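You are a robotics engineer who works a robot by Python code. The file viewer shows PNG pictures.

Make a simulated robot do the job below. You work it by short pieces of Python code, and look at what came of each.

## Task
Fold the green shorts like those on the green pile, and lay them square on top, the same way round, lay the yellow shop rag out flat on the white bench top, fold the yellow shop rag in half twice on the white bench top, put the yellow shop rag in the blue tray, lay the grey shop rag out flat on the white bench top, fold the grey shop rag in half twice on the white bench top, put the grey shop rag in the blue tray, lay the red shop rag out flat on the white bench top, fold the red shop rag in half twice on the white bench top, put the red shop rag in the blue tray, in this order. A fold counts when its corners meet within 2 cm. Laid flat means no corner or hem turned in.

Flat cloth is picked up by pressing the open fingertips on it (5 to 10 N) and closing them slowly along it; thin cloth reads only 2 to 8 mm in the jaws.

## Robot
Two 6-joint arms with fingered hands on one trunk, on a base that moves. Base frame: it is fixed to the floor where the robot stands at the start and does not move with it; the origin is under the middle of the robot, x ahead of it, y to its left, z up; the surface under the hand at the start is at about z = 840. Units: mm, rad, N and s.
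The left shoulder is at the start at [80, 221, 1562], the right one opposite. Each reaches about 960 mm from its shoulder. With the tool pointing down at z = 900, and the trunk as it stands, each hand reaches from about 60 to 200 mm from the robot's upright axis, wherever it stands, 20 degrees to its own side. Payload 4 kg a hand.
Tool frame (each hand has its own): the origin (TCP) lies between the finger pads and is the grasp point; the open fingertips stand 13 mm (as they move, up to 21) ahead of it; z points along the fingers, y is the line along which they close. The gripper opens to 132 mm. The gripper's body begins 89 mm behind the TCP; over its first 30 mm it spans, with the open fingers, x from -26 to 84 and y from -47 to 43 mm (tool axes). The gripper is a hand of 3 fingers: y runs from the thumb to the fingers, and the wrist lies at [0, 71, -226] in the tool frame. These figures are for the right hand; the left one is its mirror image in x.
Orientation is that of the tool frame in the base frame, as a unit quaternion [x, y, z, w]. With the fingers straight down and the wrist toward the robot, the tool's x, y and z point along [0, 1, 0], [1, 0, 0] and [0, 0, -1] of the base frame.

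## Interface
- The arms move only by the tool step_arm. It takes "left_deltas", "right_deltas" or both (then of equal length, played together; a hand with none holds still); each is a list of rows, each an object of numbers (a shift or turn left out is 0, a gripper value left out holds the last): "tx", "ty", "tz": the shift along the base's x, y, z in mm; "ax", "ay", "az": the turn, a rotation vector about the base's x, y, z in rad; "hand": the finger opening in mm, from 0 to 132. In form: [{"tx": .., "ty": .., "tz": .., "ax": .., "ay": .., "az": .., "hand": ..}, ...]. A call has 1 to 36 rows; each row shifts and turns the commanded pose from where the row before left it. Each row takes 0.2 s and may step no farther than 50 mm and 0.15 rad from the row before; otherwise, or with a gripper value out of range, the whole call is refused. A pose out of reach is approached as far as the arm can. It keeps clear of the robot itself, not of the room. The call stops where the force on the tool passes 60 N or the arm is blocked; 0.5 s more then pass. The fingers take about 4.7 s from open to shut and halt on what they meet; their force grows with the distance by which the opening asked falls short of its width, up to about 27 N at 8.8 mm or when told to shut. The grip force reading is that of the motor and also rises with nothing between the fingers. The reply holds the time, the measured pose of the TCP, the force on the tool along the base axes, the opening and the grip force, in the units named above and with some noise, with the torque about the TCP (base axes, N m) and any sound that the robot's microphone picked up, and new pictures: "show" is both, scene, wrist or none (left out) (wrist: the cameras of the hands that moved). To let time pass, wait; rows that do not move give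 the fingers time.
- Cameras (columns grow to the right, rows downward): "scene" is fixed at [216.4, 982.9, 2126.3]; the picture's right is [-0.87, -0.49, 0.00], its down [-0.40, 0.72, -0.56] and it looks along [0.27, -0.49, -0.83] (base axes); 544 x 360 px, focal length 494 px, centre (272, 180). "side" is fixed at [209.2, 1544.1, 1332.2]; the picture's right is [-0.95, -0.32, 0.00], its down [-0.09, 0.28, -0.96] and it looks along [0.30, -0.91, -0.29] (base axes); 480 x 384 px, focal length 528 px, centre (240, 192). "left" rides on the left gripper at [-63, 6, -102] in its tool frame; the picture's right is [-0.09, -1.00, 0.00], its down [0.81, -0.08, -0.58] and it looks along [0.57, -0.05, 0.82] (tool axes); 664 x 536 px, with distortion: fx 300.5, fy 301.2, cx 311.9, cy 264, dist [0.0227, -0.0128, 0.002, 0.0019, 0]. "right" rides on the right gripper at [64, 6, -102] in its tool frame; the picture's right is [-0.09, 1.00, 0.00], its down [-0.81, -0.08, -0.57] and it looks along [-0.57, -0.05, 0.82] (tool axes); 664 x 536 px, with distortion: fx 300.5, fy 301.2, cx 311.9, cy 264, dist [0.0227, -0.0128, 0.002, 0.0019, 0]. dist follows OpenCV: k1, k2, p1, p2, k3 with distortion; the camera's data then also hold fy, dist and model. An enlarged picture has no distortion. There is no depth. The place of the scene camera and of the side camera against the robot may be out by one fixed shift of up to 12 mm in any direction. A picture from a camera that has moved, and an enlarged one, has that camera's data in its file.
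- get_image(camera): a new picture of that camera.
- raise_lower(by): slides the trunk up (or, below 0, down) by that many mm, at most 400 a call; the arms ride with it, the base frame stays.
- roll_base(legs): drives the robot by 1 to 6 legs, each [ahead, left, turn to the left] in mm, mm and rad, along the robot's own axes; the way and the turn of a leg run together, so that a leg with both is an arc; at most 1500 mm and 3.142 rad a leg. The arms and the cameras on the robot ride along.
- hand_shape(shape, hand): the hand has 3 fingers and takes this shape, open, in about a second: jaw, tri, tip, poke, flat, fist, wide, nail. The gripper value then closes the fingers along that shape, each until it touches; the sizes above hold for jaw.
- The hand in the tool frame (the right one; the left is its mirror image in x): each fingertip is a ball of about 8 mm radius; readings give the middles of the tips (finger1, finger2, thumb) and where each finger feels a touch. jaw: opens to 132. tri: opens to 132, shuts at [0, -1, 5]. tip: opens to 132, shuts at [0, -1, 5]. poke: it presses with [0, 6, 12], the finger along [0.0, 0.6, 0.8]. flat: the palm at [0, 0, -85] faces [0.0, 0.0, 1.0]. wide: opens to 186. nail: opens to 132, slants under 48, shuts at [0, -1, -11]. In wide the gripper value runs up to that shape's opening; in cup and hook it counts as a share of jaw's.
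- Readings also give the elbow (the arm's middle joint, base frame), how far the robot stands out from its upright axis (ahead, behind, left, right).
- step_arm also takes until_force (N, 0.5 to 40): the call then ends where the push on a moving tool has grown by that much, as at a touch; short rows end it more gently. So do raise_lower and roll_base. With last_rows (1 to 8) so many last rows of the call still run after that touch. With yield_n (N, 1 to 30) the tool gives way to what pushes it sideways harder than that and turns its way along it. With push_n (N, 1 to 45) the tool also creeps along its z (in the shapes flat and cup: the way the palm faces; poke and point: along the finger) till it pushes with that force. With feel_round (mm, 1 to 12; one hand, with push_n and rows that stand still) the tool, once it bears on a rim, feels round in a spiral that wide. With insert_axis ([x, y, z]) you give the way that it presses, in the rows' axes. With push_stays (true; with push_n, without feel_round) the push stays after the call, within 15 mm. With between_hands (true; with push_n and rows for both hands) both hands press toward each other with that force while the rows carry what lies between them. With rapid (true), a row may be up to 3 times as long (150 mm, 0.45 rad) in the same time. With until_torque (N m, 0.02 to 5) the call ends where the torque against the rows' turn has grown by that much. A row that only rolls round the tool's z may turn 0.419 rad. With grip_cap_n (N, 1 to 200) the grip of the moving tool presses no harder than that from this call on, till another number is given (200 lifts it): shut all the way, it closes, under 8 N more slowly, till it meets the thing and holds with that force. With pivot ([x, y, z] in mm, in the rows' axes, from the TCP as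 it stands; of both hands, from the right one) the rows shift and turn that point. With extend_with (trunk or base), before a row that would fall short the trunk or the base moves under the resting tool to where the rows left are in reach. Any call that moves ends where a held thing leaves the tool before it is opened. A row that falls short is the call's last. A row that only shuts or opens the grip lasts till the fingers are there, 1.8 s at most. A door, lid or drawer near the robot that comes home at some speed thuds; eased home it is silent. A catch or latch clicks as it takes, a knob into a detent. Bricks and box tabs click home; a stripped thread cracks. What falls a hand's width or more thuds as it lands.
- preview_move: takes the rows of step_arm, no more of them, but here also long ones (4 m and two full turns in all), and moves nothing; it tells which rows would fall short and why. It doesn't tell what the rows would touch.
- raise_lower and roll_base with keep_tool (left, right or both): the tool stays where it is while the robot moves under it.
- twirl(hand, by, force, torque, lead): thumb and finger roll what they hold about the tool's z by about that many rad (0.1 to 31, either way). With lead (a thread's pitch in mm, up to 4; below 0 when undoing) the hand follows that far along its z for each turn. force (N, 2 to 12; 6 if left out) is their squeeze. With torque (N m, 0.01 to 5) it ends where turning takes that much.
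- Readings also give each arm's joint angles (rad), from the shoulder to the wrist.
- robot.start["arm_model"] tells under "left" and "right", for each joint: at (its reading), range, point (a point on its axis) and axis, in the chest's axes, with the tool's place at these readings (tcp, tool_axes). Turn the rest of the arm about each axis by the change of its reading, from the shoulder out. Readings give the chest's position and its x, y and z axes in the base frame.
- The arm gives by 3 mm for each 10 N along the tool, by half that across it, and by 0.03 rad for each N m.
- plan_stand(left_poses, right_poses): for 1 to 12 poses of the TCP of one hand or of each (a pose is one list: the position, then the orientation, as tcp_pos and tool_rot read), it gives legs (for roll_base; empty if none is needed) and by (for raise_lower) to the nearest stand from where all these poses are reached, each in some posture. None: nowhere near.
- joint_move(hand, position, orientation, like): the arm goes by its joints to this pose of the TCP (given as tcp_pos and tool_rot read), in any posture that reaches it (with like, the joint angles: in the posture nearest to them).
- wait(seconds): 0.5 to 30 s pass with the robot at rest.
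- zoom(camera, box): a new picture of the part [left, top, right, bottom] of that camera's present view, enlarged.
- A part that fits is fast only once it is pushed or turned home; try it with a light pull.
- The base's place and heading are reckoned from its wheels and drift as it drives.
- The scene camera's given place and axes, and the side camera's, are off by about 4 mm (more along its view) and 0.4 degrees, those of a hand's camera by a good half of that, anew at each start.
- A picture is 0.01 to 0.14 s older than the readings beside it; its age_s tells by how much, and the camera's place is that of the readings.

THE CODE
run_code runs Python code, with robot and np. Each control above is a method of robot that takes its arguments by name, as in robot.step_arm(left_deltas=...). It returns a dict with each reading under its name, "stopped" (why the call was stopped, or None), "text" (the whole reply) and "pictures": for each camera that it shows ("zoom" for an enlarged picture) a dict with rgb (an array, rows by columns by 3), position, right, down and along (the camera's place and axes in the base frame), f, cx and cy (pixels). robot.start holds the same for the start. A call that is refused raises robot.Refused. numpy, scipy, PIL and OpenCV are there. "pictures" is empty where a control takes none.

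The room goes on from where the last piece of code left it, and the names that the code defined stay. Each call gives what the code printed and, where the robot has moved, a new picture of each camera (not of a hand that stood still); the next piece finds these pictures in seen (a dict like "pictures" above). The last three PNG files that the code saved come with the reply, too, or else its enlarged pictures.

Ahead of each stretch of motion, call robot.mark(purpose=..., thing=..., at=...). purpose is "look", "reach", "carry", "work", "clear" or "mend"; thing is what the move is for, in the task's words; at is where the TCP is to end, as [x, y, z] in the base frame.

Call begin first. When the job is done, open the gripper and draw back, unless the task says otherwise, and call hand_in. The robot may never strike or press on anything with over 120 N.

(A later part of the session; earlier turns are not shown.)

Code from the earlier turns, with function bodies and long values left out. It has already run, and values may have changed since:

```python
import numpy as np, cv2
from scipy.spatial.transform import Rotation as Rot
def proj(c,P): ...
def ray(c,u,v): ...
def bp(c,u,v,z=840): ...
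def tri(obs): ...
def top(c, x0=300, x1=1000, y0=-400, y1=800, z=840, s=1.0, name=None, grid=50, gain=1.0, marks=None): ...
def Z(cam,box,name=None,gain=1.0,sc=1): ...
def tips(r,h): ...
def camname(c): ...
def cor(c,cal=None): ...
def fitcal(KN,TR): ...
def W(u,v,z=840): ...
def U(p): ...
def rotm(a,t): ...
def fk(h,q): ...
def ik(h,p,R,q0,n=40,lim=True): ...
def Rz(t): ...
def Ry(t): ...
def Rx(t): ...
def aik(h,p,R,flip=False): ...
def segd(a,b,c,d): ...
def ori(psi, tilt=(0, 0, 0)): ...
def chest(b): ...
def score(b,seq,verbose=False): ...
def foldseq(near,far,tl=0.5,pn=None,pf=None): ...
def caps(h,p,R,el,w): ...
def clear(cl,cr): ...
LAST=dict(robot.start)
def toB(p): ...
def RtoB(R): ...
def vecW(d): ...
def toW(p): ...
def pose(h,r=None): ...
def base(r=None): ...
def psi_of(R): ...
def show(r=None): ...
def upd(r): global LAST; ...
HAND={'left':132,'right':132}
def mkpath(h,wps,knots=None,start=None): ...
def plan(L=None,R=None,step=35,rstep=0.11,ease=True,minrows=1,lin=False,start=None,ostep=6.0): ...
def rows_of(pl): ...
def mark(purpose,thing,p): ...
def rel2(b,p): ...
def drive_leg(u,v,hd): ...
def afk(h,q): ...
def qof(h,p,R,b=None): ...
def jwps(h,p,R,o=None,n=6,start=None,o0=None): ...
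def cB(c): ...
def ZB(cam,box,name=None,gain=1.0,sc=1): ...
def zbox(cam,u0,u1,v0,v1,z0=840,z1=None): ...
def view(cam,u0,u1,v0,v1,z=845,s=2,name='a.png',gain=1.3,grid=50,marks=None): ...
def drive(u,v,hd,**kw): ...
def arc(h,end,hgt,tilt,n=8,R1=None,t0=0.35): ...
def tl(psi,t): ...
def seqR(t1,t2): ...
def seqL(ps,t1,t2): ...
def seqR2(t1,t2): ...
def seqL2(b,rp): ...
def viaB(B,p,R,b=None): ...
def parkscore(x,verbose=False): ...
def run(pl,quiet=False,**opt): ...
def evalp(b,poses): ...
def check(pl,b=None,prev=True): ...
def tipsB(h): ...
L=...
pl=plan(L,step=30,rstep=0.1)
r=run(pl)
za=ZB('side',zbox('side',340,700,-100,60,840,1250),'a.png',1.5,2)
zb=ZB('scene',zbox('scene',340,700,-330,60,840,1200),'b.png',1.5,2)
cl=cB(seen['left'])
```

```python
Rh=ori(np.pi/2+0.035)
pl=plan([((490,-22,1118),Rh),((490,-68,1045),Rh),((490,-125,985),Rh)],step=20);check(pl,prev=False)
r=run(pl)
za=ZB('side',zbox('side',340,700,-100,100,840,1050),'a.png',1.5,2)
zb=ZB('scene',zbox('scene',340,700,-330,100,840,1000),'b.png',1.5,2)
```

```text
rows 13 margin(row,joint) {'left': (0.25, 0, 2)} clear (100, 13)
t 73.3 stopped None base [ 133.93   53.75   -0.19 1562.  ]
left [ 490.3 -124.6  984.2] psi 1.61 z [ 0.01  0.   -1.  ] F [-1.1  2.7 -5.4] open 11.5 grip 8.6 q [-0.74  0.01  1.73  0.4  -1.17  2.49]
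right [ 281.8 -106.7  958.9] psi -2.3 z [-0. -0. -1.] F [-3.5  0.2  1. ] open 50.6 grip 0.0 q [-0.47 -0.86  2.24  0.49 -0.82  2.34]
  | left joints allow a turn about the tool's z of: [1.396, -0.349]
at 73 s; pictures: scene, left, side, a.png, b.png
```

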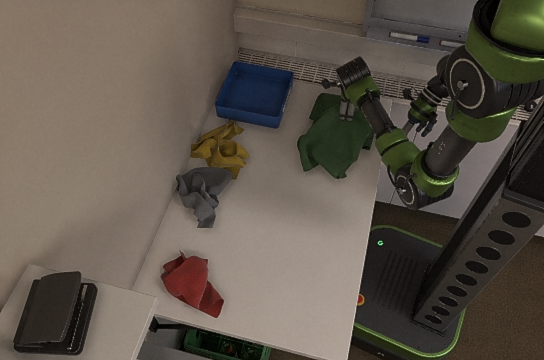

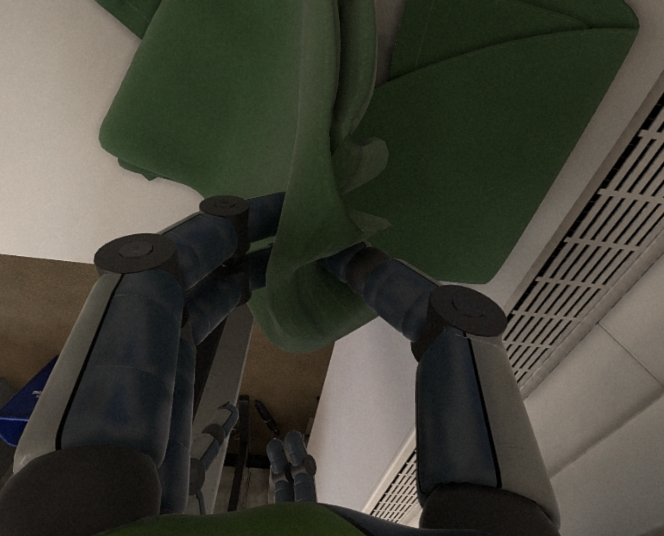

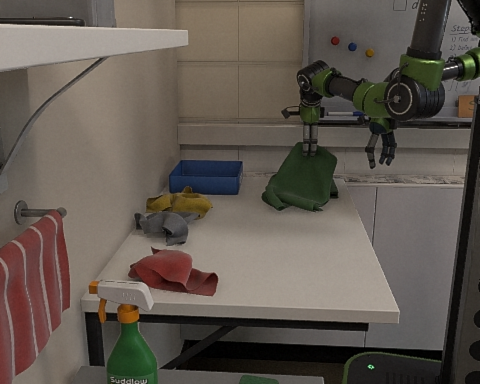

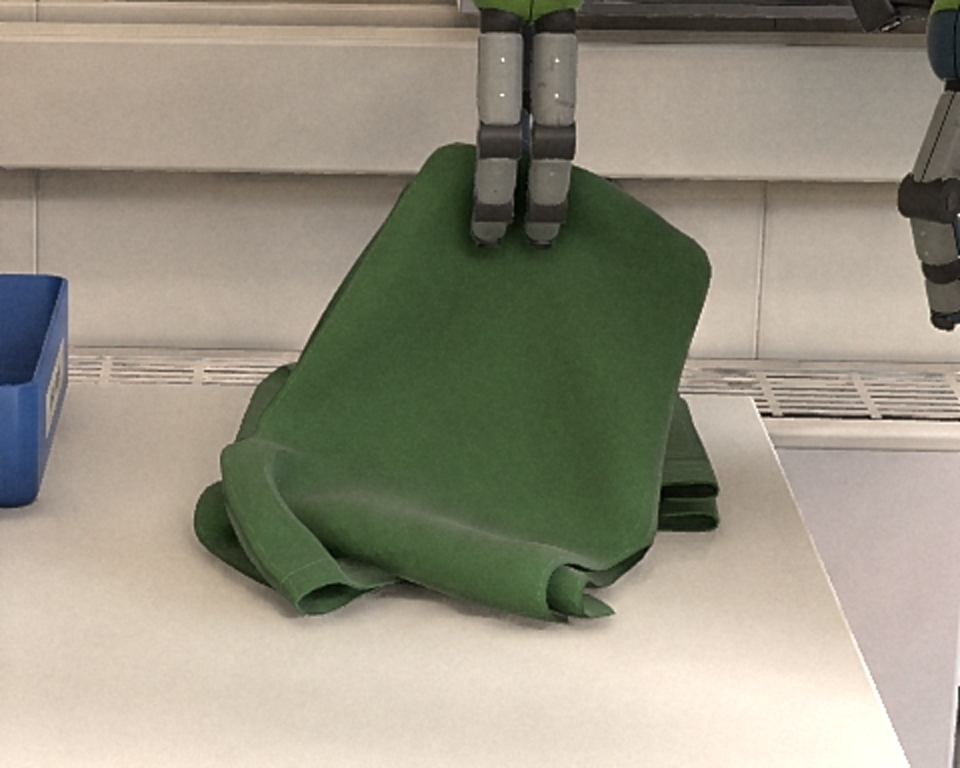

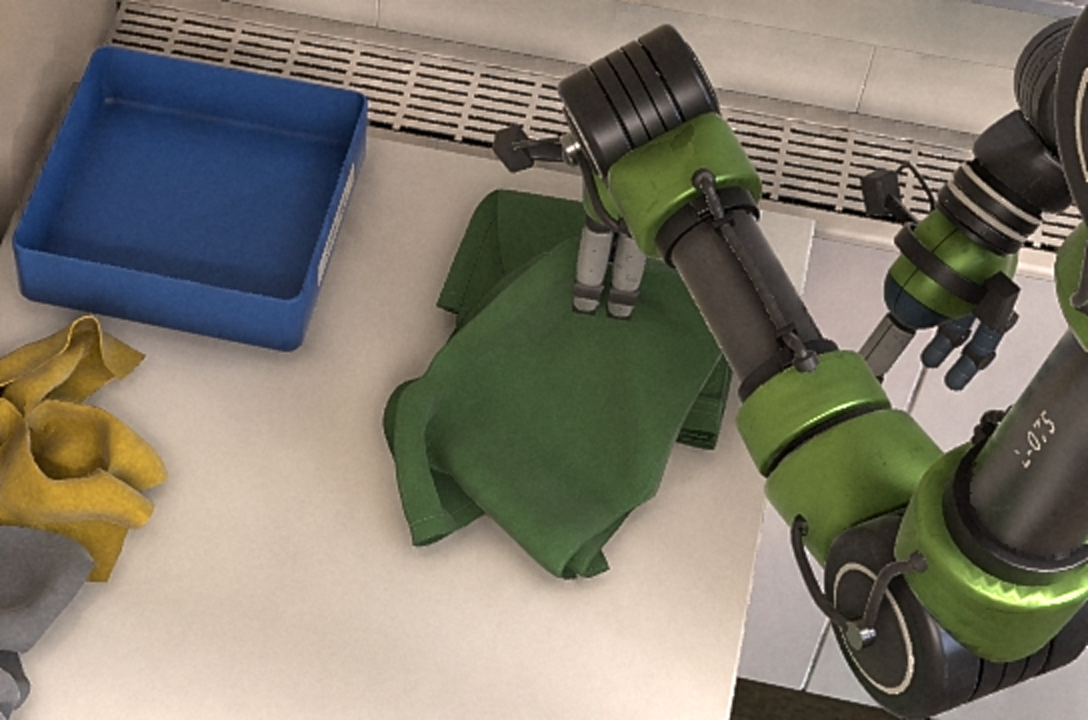

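```python
def Rt(t,ps=np.pi/2+0.035): return ori(ps,(t,0,0))
for v,z in((330,1150),(330,1125),(270,1120),(210,1098),(150,1066),(90,1030),(30,995),(-40,965)):
    print(v,z,[round(float(evalp(base(),{'left':((490,v,z),Rt(t))})[0]['left'][1]),2) for t in(0,0.2,0.4,0.6,0.8)])
```

```text
330 1150 [-0.38, -0.34, -0.28, -0.22, -0.17]
330 1125 [-0.33, -0.27, -0.2, -0.13, -0.08]
270 1120 [-0.19, -0.14, -0.11, -0.09, -0.1]
210 1098 [0.02, 0.04, 0.03, -0.01, -0.06]
150 1066 [0.25, 0.23, 0.17, 0.1, 0.02]
90 1030 [0.39, 0.4, 0.31, 0.21, 0.12]
30 995 [0.54, 0.55, 0.43, 0.32, 0.23]
-40 965 [0.71, 0.56, 0.47, 0.41, 0.36]
at 73 s; pictures: none, as the robot has not moved
```

```python
for v,z in((260,1145),(230,1145),(200,1145)):
    for dp in(0,0.12,0.25): print(v,z,dp,[round(float(evalp(base(),{'left':((490,v,z),Rt(t,np.pi/2+0.035+dp))})[0]['left'][1]),2) for t in(0,0.2,0.4)],[round(float(evalp(base(),{'left':((490,v,z),ori(np.pi/2+0.035+dp,(0,-t,0)))})[0]['left'][1]),2) for t in(0.15,0.3)])
```

```text
260 1145 0 [-0.22, -0.2, -0.18] [-0.11, -0.01]
260 1145 0.12 [-0.15, -0.12, -0.1] [-0.04, -0.08]
260 1145 0.25 [-0.07, -0.04, -0.02] [0.01, -0.16]
230 1145 0 [-0.14, -0.14, -0.15] [-0.03, -0.06]
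230 1145 0.12 [-0.07, -0.07, -0.08] [0.01, -0.13]
230 1145 0.25 [0.01, 0.02, 0.01] [-0.01, -0.2]
200 1145 0 [-0.07, -0.09, -0.12] [0.01, -0.04]
200 1145 0.12 [0.0, -0.01, -0.05] [-0.0, -0.05]
200 1145 0.25 [0.04, 0.03, 0.02] [-0.02, -0.06]
at 73 s; pictures: none, as the robot has not moved
```

```python
Rs=ori(np.pi/2+0.22,(0,-0.08,0))
pl=plan([((490,-70,1060),Rh),((492,0,1140),Rh),((496,110,1150),ori(np.pi/2+0.1,(0,-0.04,0))),((500,225,1138),Rs)],step=30);check(pl,prev=False)
mark('mend','green shorts',(500,225,1138))
r=run(pl)
za=ZB('side',zbox('side',340,700,150,300,840,1250),'a.png',1.5,2)
```

```text
rows 17 margin(row,joint) {'left': (0.05, 14, 2)} clear (100, 0)
t 77.3 stopped None base [ 133.5    54.9    -0.19 1562.  ]
left [ 499.2  226.1 1138.9] psi 1.78 z [ 0.08 -0.   -1.  ] F [-0.1  2.3 -7.7] open 11.5 grip 9.0 q [ 0.38 -0.33  2.52  0.78 -1.96  1.97]
right [ 281.6 -106.   959.1] psi -2.3 z [-0. -0. -1.] F [-3.2  0.2  0.9] open 50.6 grip 0.0 q [-0.47 -0.86  2.24  0.49 -0.82  2.34]
  | left joints allow a turn about the tool's z of: [0.0, -0.175]
at 77 s; pictures: scene, left, side, a.png
```

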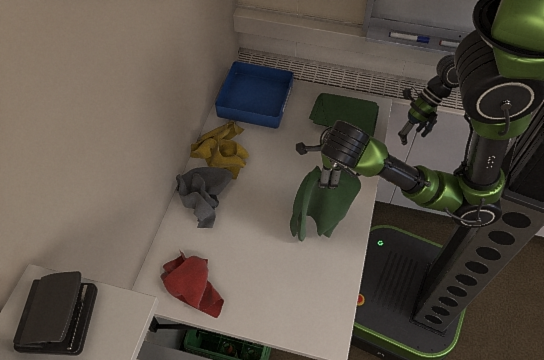

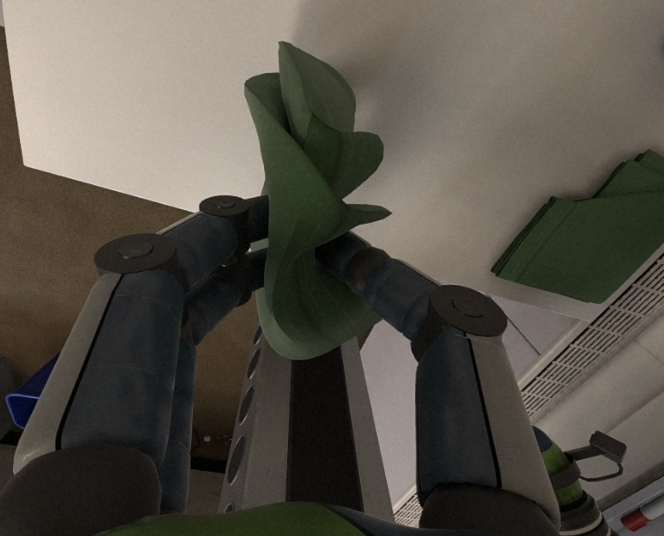

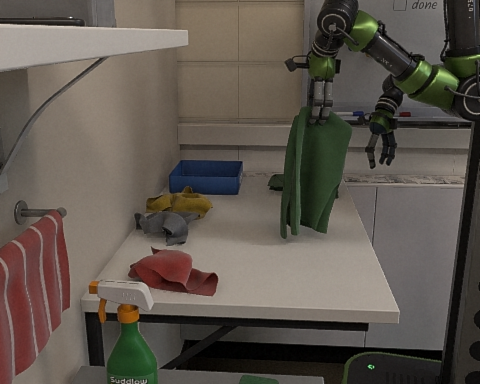

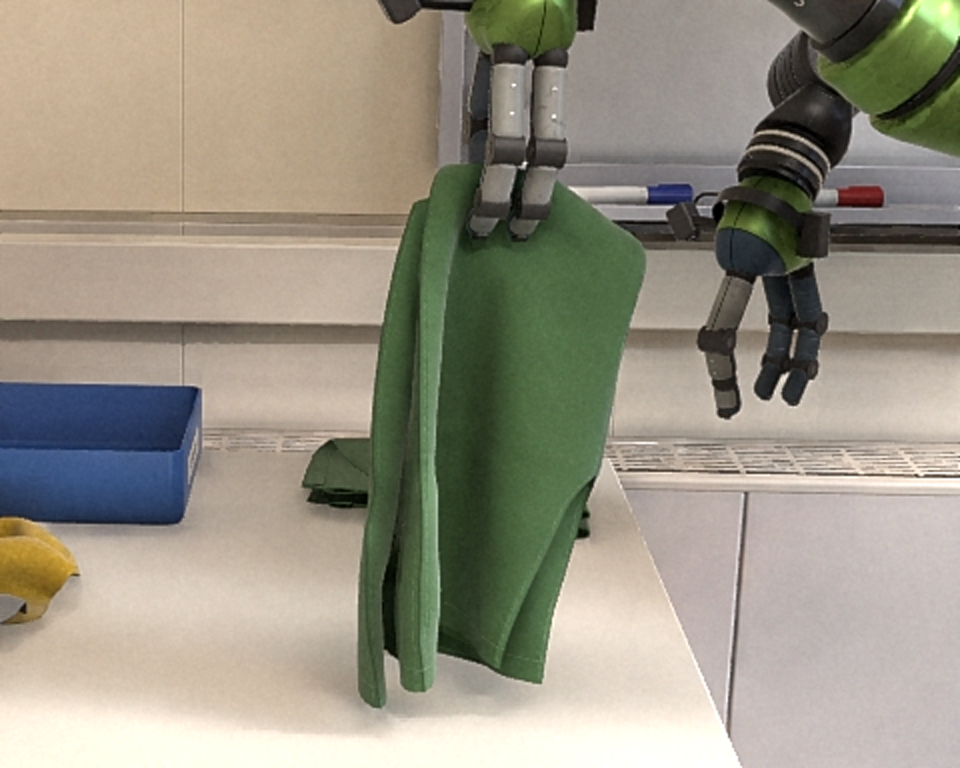

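```python
def Rq(dp,t,o): return Rot.from_rotvec([t,0,0]).as_matrix()@ori(np.pi/2+0.035+dp,(0,-o,0))
L=[((497,190,1120),Rq(0.1,0.12,0.1)),((494,130,1104),Rq(0.02,0.25,0.1)),((491,70,1082),Rq(0,0.35,0.08)),((489,10,1050),Rq(0,0.4,0.05)),((487,-50,1010),Rq(0,0.4,0.02)),((487,-100,975),Rq(0,0.4,0))]
pl=plan(L,step=26);check(pl,prev=False)
mark('carry','green shorts',(487,-170,890))
r=run(pl)
za=ZB('side',zbox('side',340,700,-100,200,840,1050),'a.png',1.5,2)
zb=ZB('scene',zbox('scene',340,700,-330,200,840,1000),'b.png',1.5,2)
```

```text
rows 17 margin(row,joint) {'left': (0.06, 0, 4)} clear (91, 17)
t 81.5 stopped None base [ 133.88   53.56   -0.19 1562.  ]
left [ 487.3 -100.3  974.5] psi 1.62 z [ 0.    0.4  -0.92] F [ 0.3  1.6 -6.4] open 11.5 grip 9.3 q [-0.84  0.17  1.55  0.12 -1.45  2.63]
right [ 281.8 -106.8  958.9] psi -2.3 z [-0. -0. -1.] F [-3.   0.4  0.9] open 50.6 grip 0.1 q [-0.47 -0.86  2.24  0.49 -0.82  2.34]
  | left joints allow a turn about the tool's z of: [1.222, -0.349]
at 81 s; pictures: scene, left, side, a.png, b.png
```

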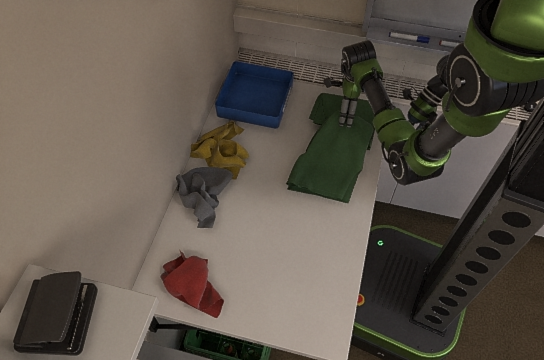

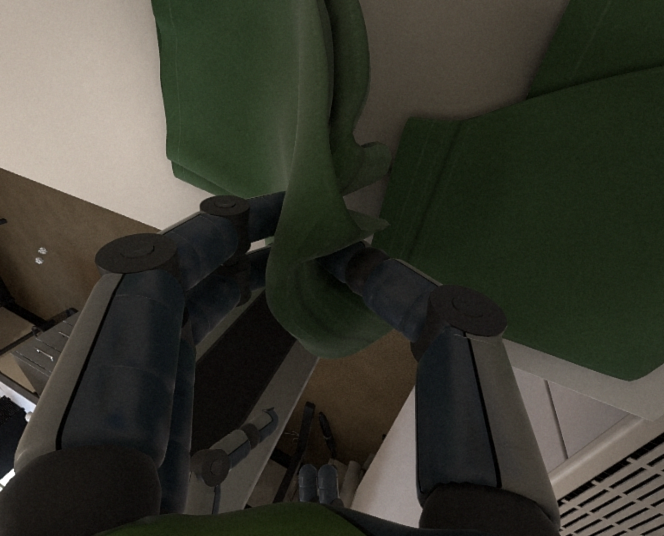

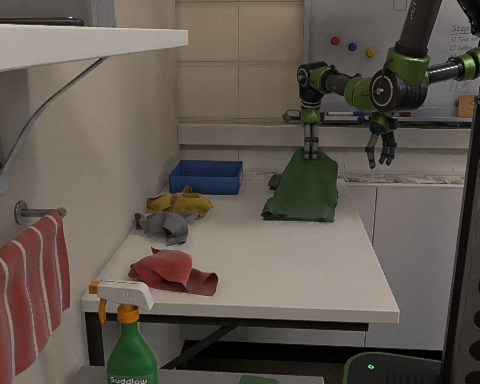

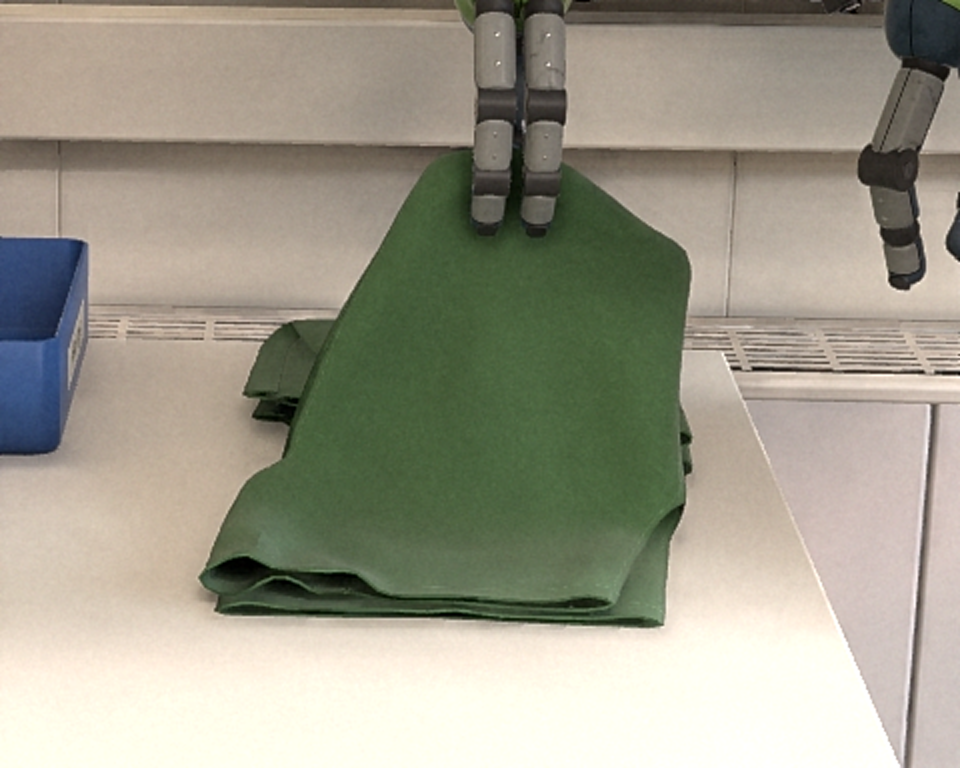

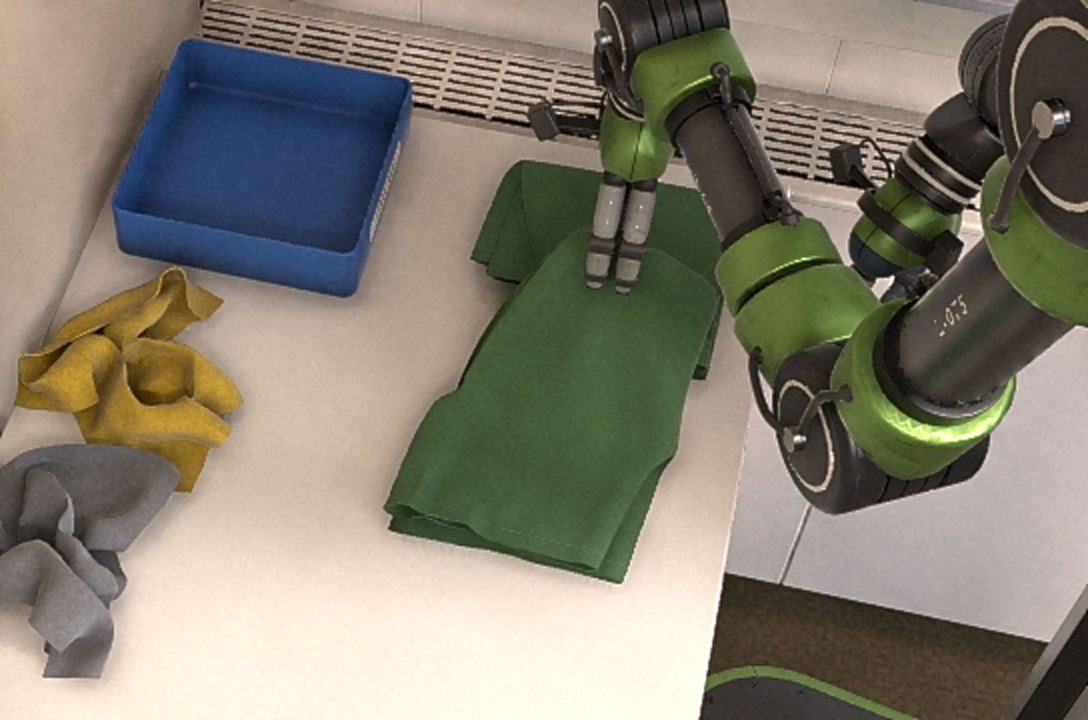

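```python
for n,a,b_ in(('inner bottom',(664,624),(623,583)),('outer bottom',(216,611),(389,529)),('inner top',(613,602),(600,570)),('outer top',(200,579),(385,510)),('crotch',(683,503),(676,452))):
    print(n,tri([(za,a[0]/2,a[1]/2),(zb,b_[0]/2,b_[1]/2)]))
print(LAST['left_fingertips'])
```

```text
inner bottom (array([428.7, 103.5, 844.4]), [0.4, 0.4])
outer bottom (array([618.7,  99.4, 843.3]), [0.2, 0.2])
inner top (array([449.3, 101.2, 852.8]), [1.4, 1.4])
outer top (array([625.4,  89.2, 853.9]), [0.9, 0.9])
crotch (array([408.1, -21.6, 858. ]), [0.6, 0.6])
[[-11.5, 13.2, 3.9], [11.7, 13.3, 3.5], [-0.5, -8.8, 2.4]]
at 81 s; pictures: none, as the robot has not moved
```

```python
z1=ZB('side',[290,95,370,159],'a.png',1.5,2);z2=ZB('scene',[340,10,460,90],'b.png',1.5,2)
```

```text
at 81 s; pictures: a.png, b.png
```

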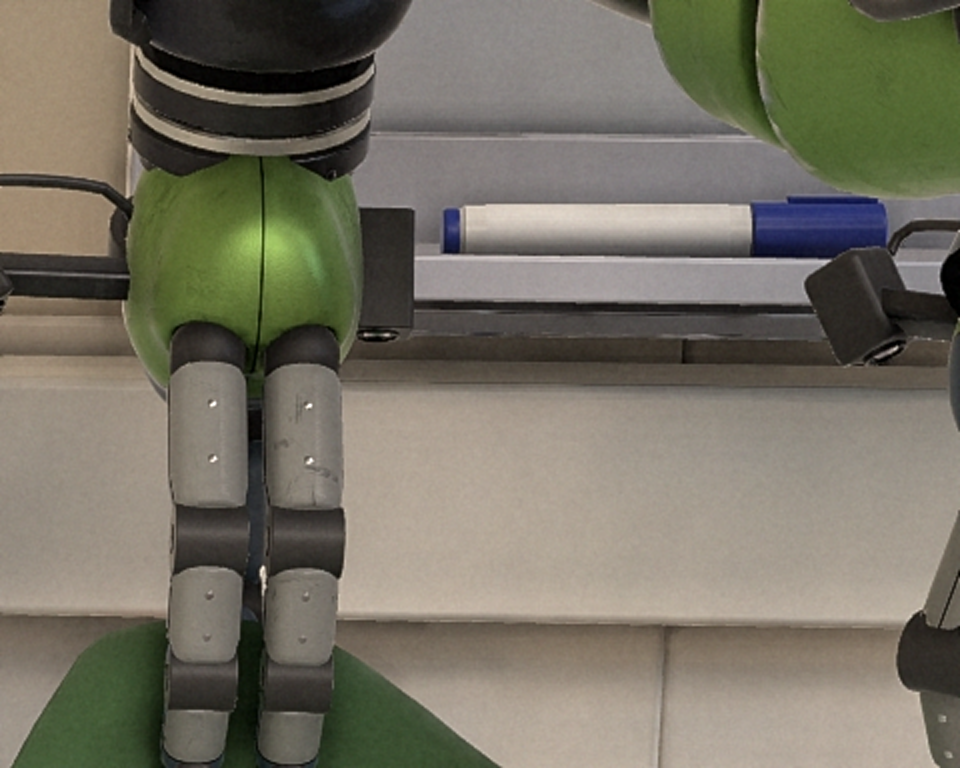

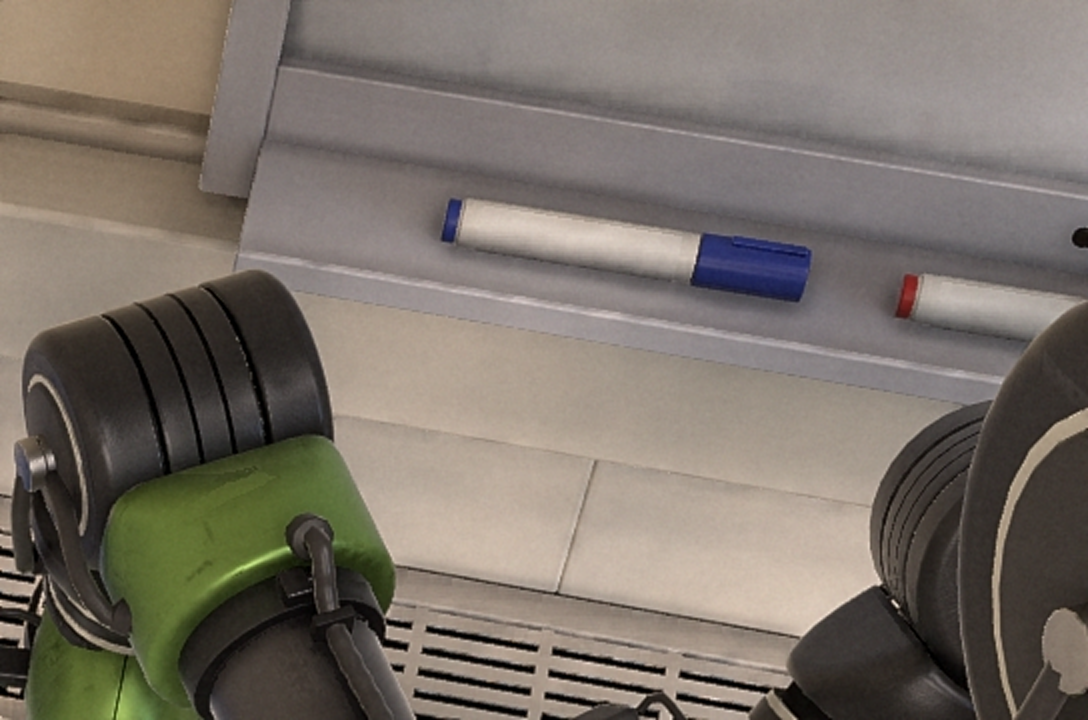

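```python
print('marker',tri([(z1,443/2,230/2),(z2,444/2,220/2)]),tri([(z1,752/2,228/2),(z2,698/2,258/2)]))
def lineint(c1,a,c2,b1,b2):
    n=np.cross(ray(c2,*b1),ray(c2,*b2));d=ray(c1,*a);t=((c2['position']-c1['position'])@n)/(d@n);return (c1['position']+t*d).round(1)
print('lip',lineint(z2,(600/2,305/2),z1,(420/2,256/2),(800/2,261/2)))
print('trunking',lineint(z2,(596/2,459/2),z1,(400/2,621/2),(800/2,627/2)), lineint(z2,(200/2,238/2),z1,(400/2,389/2),(800/2,393/2)))
```

```text
marker (array([ 413. , -425.6, 1053.7]), [0.2, 0.2]) (array([ 323.4, -425.3, 1055.6]), [0.4, 0.4])
lip [ 353.6 -398.5 1050.2]
trunking [ 334.6 -455.4  930.8] [ 498.  -459.  1000.3]
at 81 s; pictures: none, as the robot has not moved
```

```python
L=[((482,-170,995),Rq(0,0.35,0)),((480,-245,1015),Rq(0,0.2,0)),((480,-305,1025),Rq(0,0.08,0))]
pl=plan(L,step=20);check(pl,prev=False)
r=run(pl)
za=ZB('side',zbox('side',340,700,-200,-50,840,1050),'a.png',1.7,2)
zb=ZB('scene',zbox('scene',340,700,-330,-30,840,950),'b.png',1.7,2)
```

```text
rows 13 margin(row,joint) {'left': (0.29, 11, 5)} clear (89, 13)
t 85.2 stopped None base [ 134.07   52.68   -0.19 1562.  ]
left [ 480.4 -305.5 1025.1] psi 1.6 z [-0.    0.08 -1.  ] F [-1.   2.5 -6. ] open 11.3 grip 9.0 q [-0.96  0.49  1.21  0.25 -1.13  2.72]
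right [ 282.1 -107.1  958.9] psi -2.3 z [-0. -0. -1.] F [-3.5  0.3  0.8] open 50.6 grip 0.1 q [-0.47 -0.86  2.24  0.49 -0.82  2.34]
  | left joints allow a turn about the tool's z of: [1.571, -0.175]
at 85 s; pictures: scene, left, side, a.png, b.png
```

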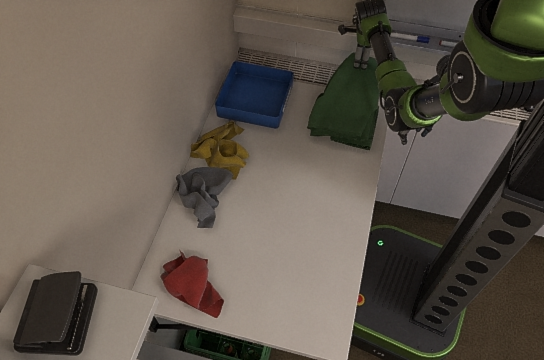

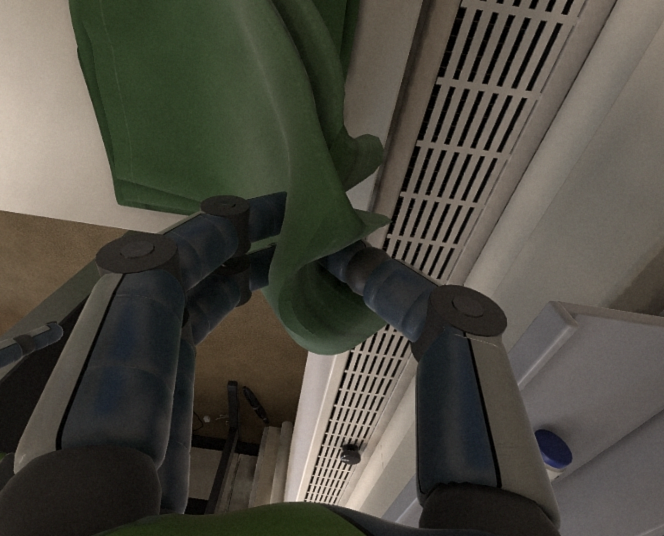

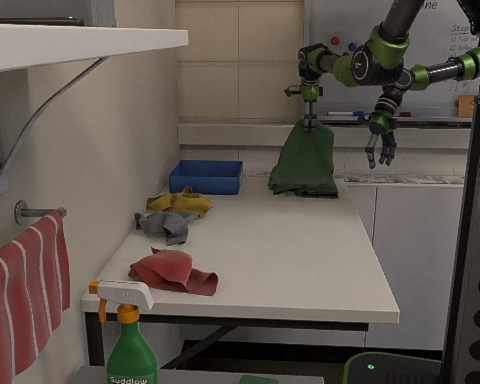

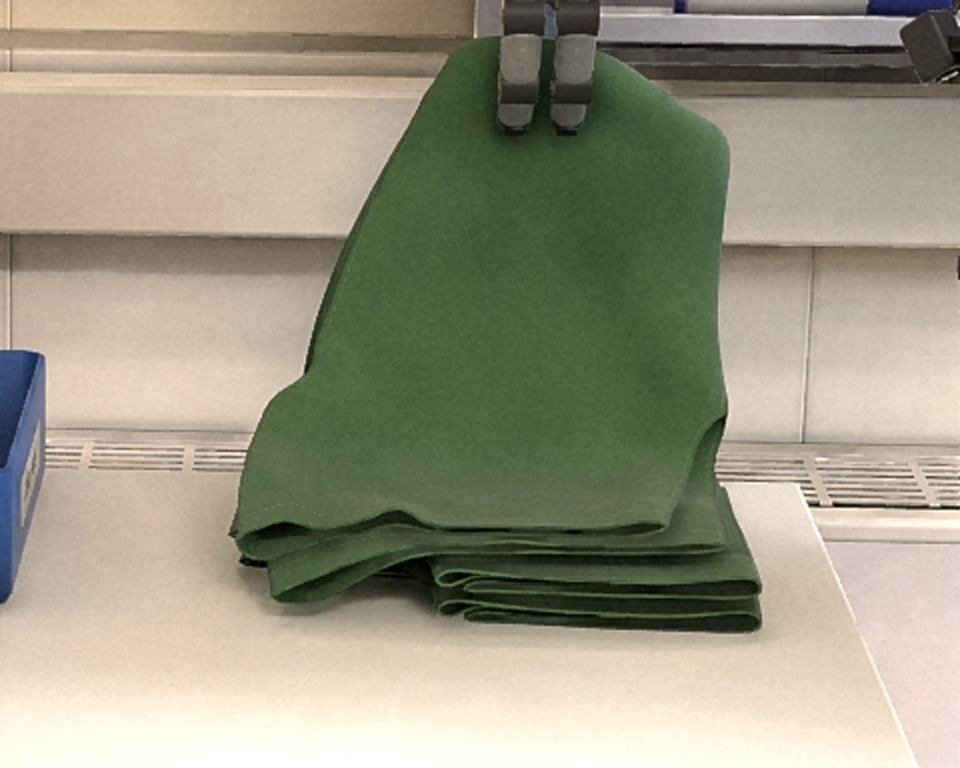

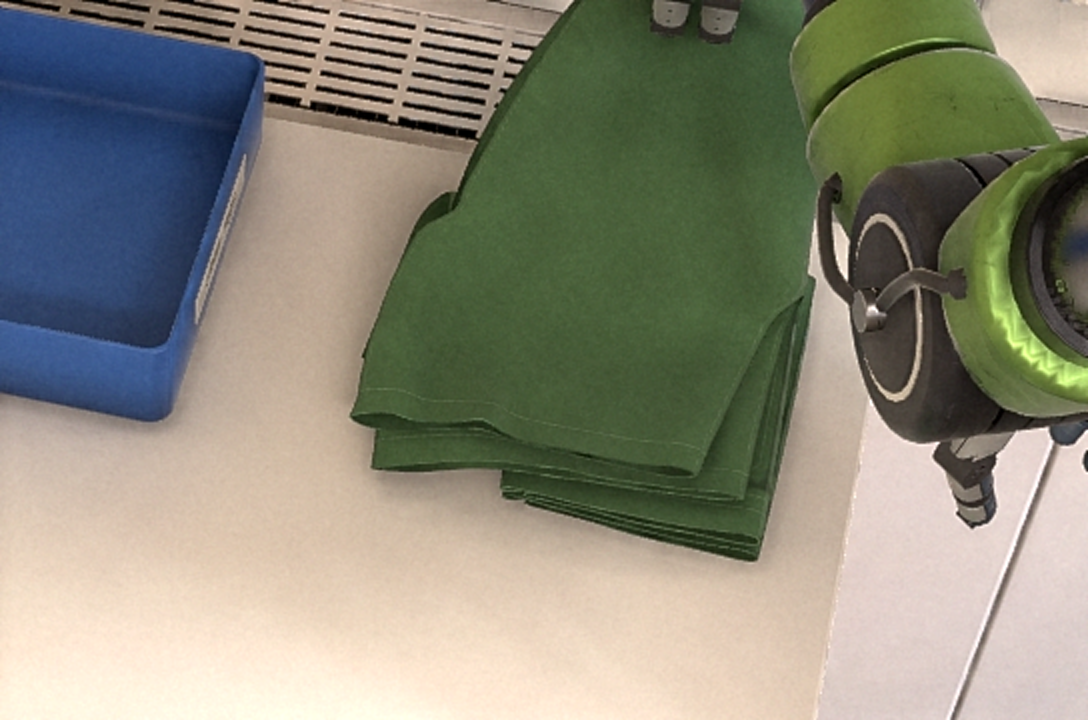

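```python
for n,a,b_ in(('inner bottom',(725,546),(743,497)),('outer bottom',(272,598),(372,468)),('inner top',(668,526),(697,474)),('outer top',(233,537),(350,414)),('crotch',(726,414),(800,297)),('pile waist in',(761,586),(760,540)),('pile waist out',(436,575),(501,484))):
    print(n,tri([(za,a[0]/2,a[1]/2),(zb,b_[0]/2,b_[1]/2)]))
```

```text
inner bottom (array([ 408.8, -124.9,  875. ]), [0.6, 0.6])
outer bottom (array([ 593.8, -116.6,  850.7]), [0.2, 0.2])
inner top (array([ 432.7, -127.6,  882.3]), [0.0, 0.0])
outer top (array([ 610.1, -131.1,  872.2]), [0.6, 0.6])
crotch (array([ 399.6, -238.5,  901.7]), [0.3, 0.3])
pile waist in (array([ 395.6, -109.8,  862.9]), [0.1, 0.1])
pile waist out (array([ 527.1, -112.3,  863.5]), [0.1, 0.1])
at 85 s; pictures: none, as the robot has not moved
```

```python
pl=plan([((482,-326,1054),Rq(0,0.0,0))],step=12,ease=False)
r=run(pl)
za=ZB('side',zbox('side',340,700,-200,-50,840,1050),'a.png',1.7,2)
zb=ZB('scene',zbox('scene',340,700,-330,-30,840,950),'b.png',1.7,2)
```

```text
t 86.4 stopped None base [ 134.14   52.56   -0.19 1562.  ]
left [ 482.2 -325.3 1054.7] psi 1.6 z [-0. -0. -1.] F [-0.6  2.6 -6.4] open 11.3 grip 9.1 q [-0.96  0.5   1.27  0.27 -1.12  2.72]
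right [ 282.1 -107.2  958.9] psi -2.3 z [-0. -0. -1.] F [-3.3  0.   0.9] open 50.6 grip 0.0 q [-0.47 -0.86  2.24  0.49 -0.82  2.34]
  | left joints allow a turn about the tool's z of: [1.745, -0.175]
at 87 s; pictures: scene, left, side, a.png, b.png
```

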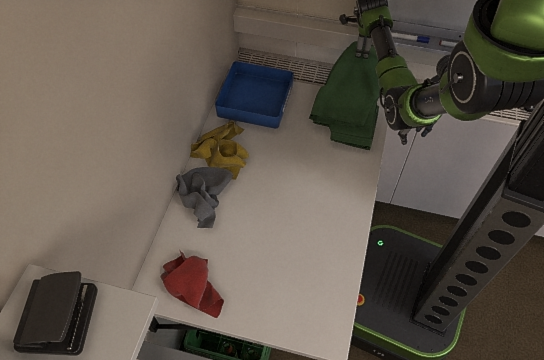

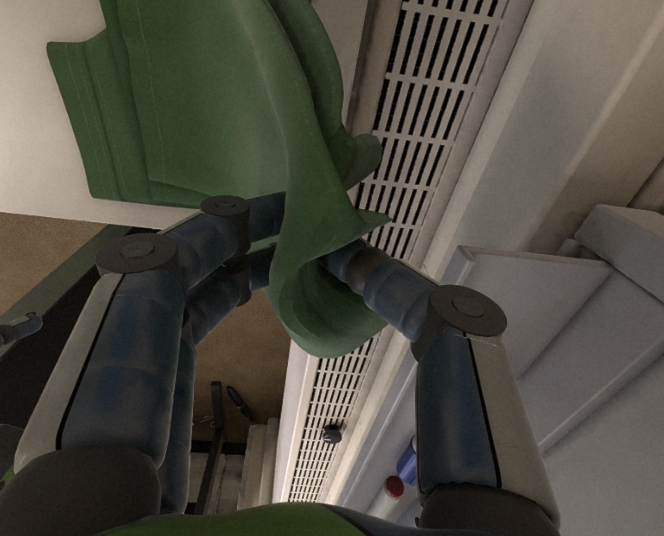

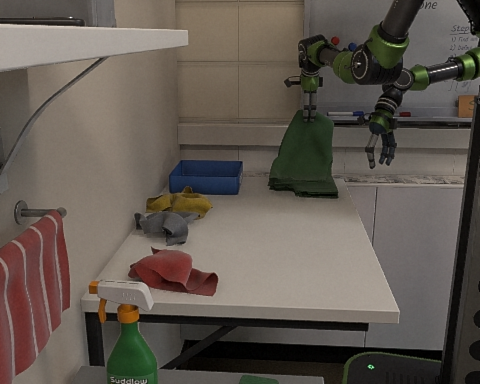

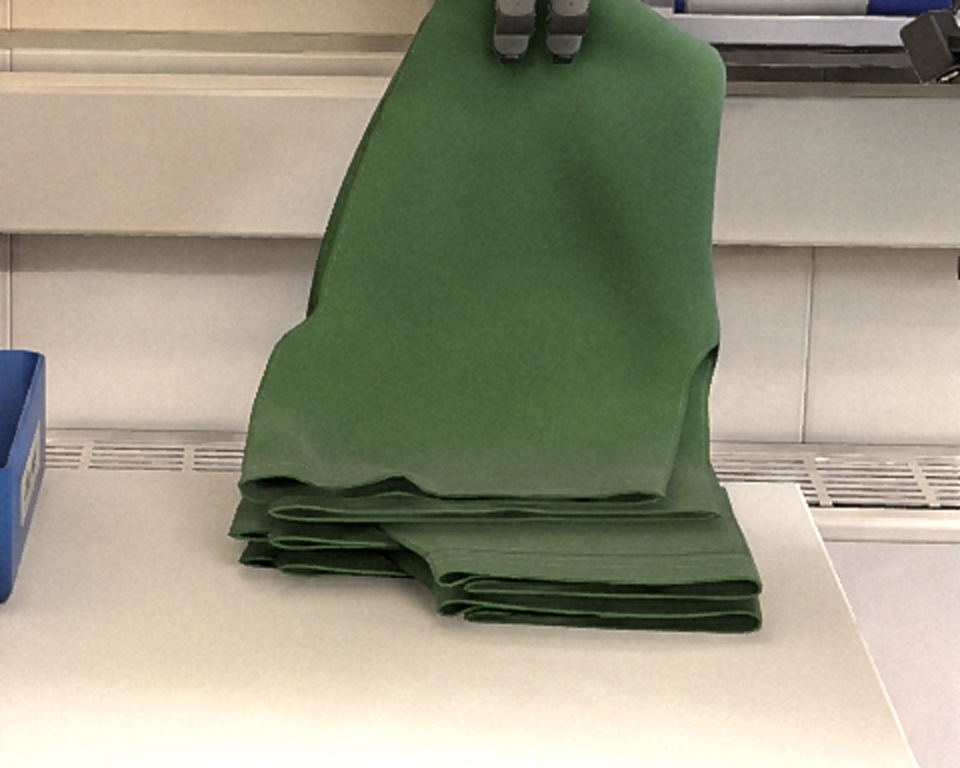

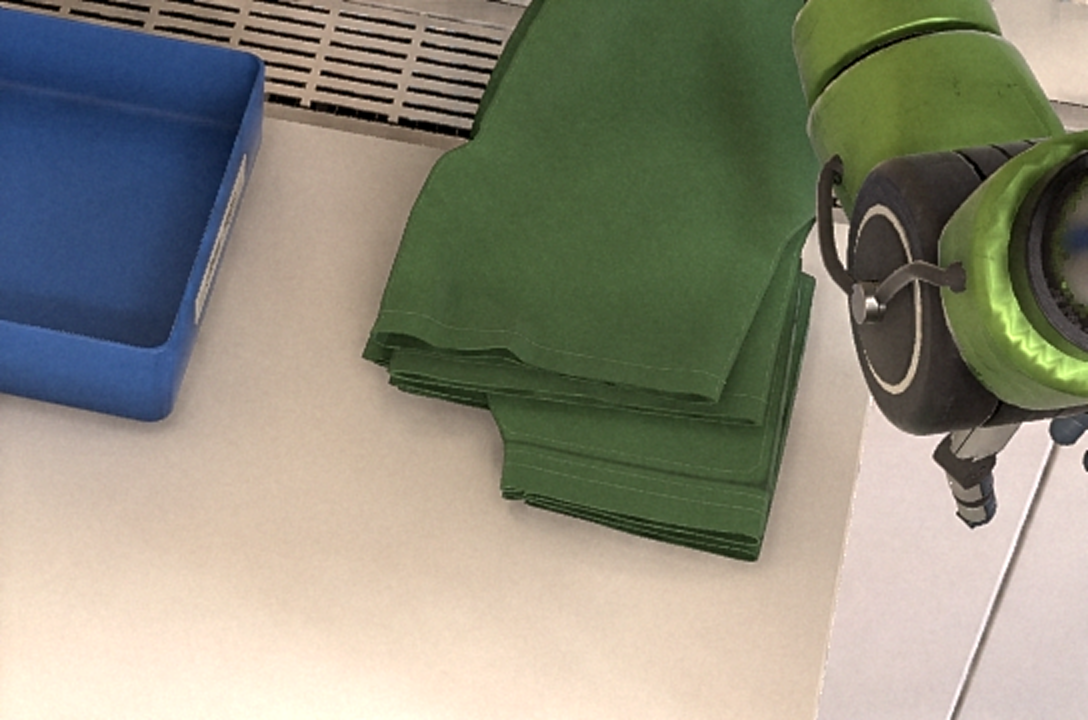

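```python
for n,a,b_ in(('inner bottom',(718,516),(760,424)),('outer bottom',(269,510),(389,366)),('inner top',(665,497),(720,401)),('outer top',(240,485),(372,334)),('crotch',(719,346),(812,218)),('pile hem up',(268,541),(388,383)),('pile hem lo',(230,535),(362,357))):
    print(n,tri([(za,a[0]/2,a[1]/2),(zb,b_[0]/2,b_[1]/2)]))
z2=ZB('scene',zbox('scene',380,630,-200,-140,860,890),'b.png',1.9,2)
```

```text
inner bottom (array([ 407. , -174.8,  873.6]), [0.4, 0.4])
outer bottom (array([ 596.3, -165. ,  874.6]), [0.2, 0.2])
inner top (array([ 429. , -179. ,  880.2]), [0.4, 0.4])
outer top (array([ 608.7, -177.9,  881.6]), [0.1, 0.1])
crotch (array([ 401.2, -272.4,  924. ]), [1.1, 1.1])
pile hem up (array([ 596.3, -165.4,  860.8]), [0.1, 0.1])
pile hem lo (array([ 612.9, -181.2,  858.5]), [0.3, 0.3])
at 87 s; pictures: b.png
```

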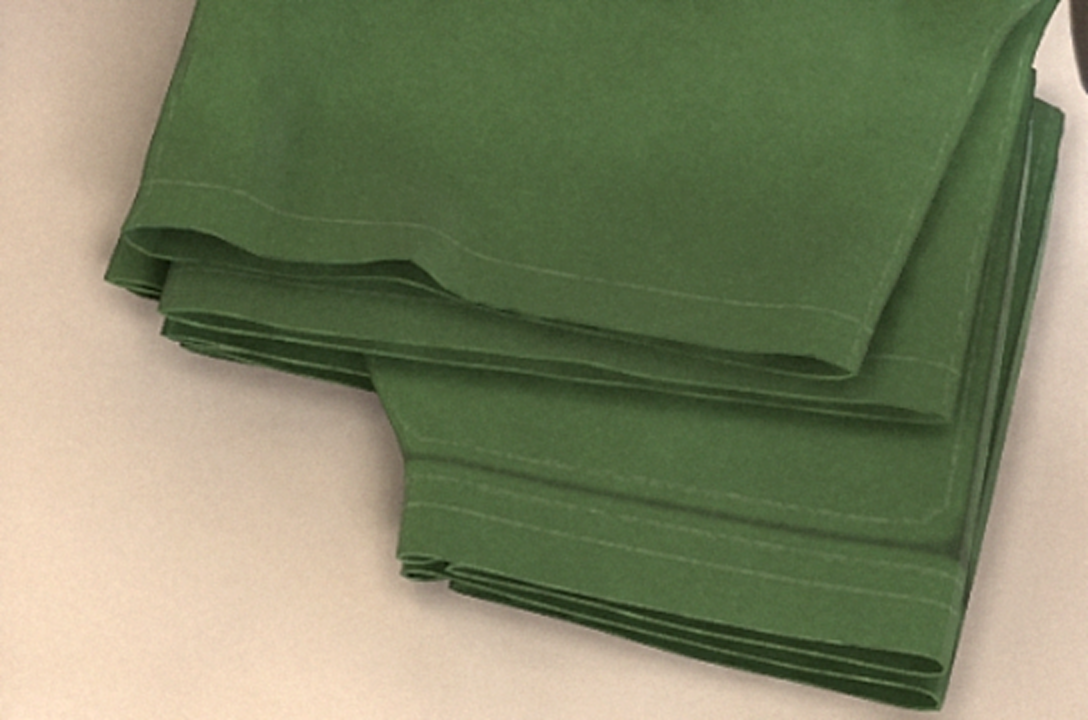

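```python
Rn=ori(-np.pi/2-0.1)
pl=plan(R=[((380,-135,935),ori(-1.95)),((460,-160,912),Rn),((466,-160,898),Rn)],step=30);ok=check(pl)
pl2=plan(R=[((442,-154,890),Rn)],start={'right':(np.array([466,-160,890.]),Rn)});check(pl2,prev=False)
```

```text
rows 9 margin(row,joint) {'right': (0.3, 0, 1)} clear (12, 7)
every row is in reach
rows 1 margin(row,joint) {'right': (0.47, 0, 4)} clear (18, 0)
at 87 s; pictures: scene, side
```

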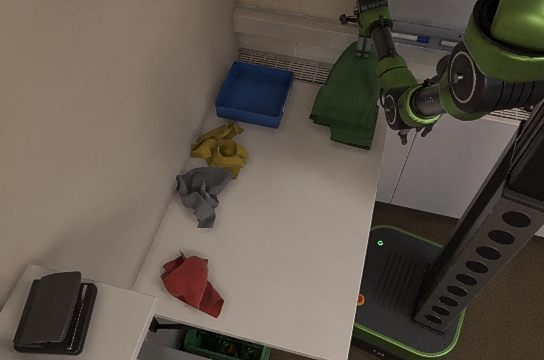

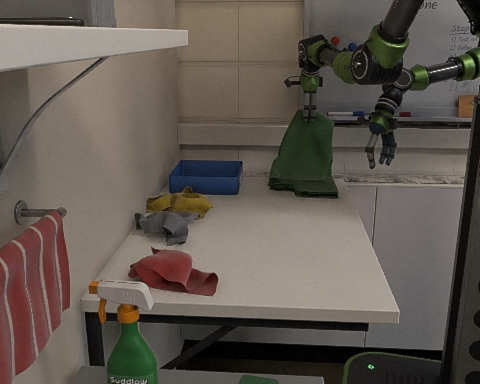

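```python
pl=plan(R=[((380,-135,935),ori(-1.95)),((460,-160,910),Rn),((466,-160,890),Rn)],step=30)
mark('work','green shorts',(444,-154,890))
r=run(pl)
za=ZB('side',zbox('side',380,640,-200,-150,850,930),'a.png',1.9,2)
```

```text
t 89.8 stopped None base [ 135.43   52.75   -0.19 1562.  ]
left [ 482.4 -325.6 1054.4] psi 1.6 z [ 0. -0. -1.] F [-0.   2.  -6.9] open 11.3 grip 8.7 q [-0.96  0.5   1.27  0.27 -1.12  2.72]
right [ 465.6 -158.6  890.4] psi -1.67 z [ 0. -0. -1.] F [-2.4  0.2  1.1] open 50.6 grip 0.1 q [-0.02 -0.22  1.7   0.7  -1.54  1.45]
  | right joints allow a turn about the tool's z of: [1.222, -0.873]
at 90 s; pictures: scene, right, side, a.png
```

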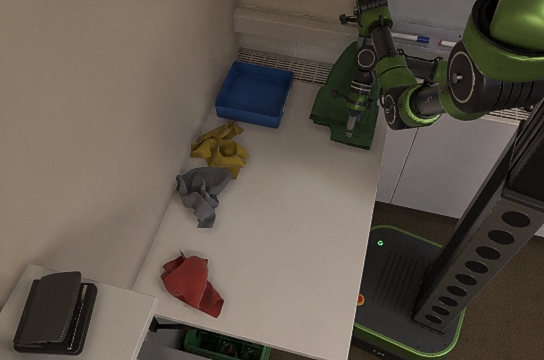

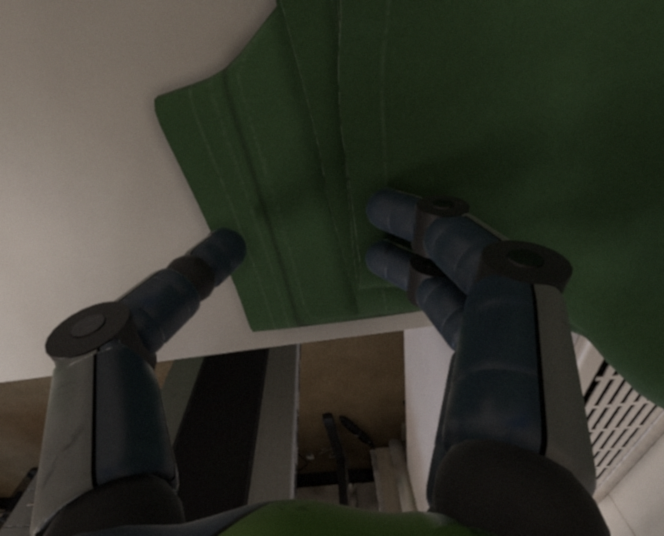

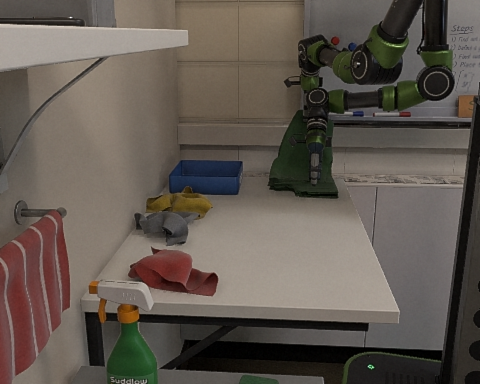

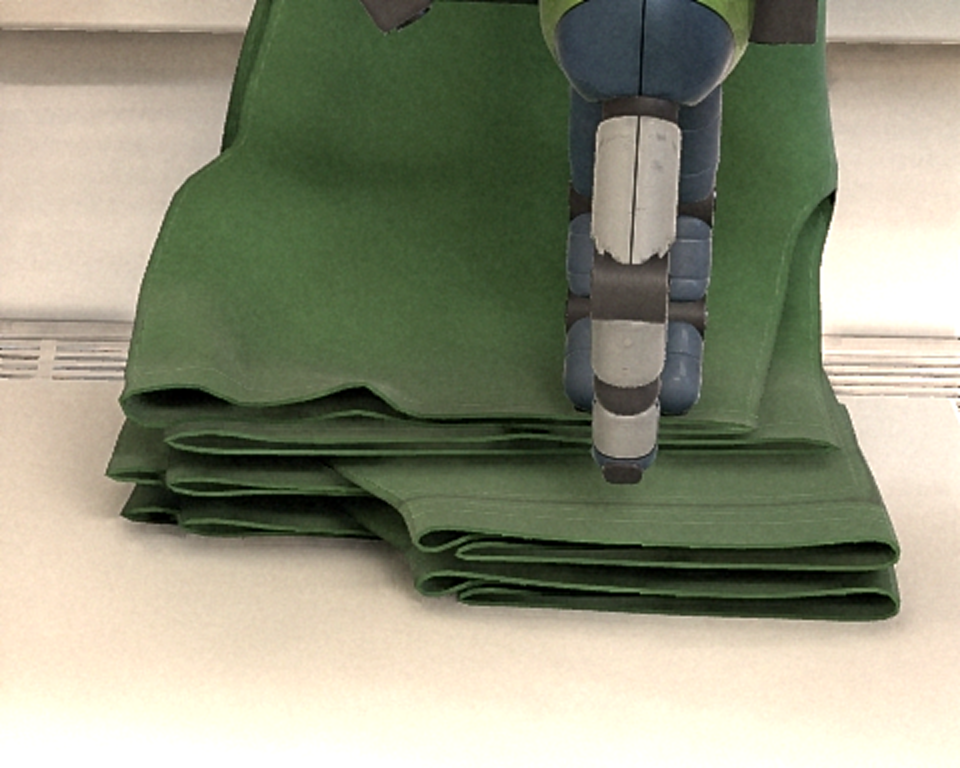

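```python
p,R=pose('right')
r=run(plan(R=[(p+[-20,4,0],R)],step=6,ease=False))
za=ZB('side',zbox('side',380,640,-200,-150,850,930),'a.png',1.9,2)
zb=ZB('scene',zbox('scene',380,630,-200,-140,860,890),'b.png',1.9,2)
```

```text
t 91.0 stopped None base [ 135.23   52.8    -0.19 1562.  ]
left [ 482.4 -325.5 1054.3] psi 1.6 z [ 0. -0. -1.] F [-0.4  1.8 -6.4] open 11.3 grip 9.1 q [-0.96  0.5   1.27  0.27 -1.12  2.72]
right [ 445.6 -154.5  891. ] psi -1.67 z [ 0.01 -0.   -1.  ] F [-1.7  0.1  0.9] open 50.6 grip 0.1 q [-0.02 -0.27  1.74  0.7  -1.53  1.44]
  | right joints allow a turn about the tool's z of: [1.222, -0.873]
at 91 s; pictures: scene, right, side, a.png, b.png
```

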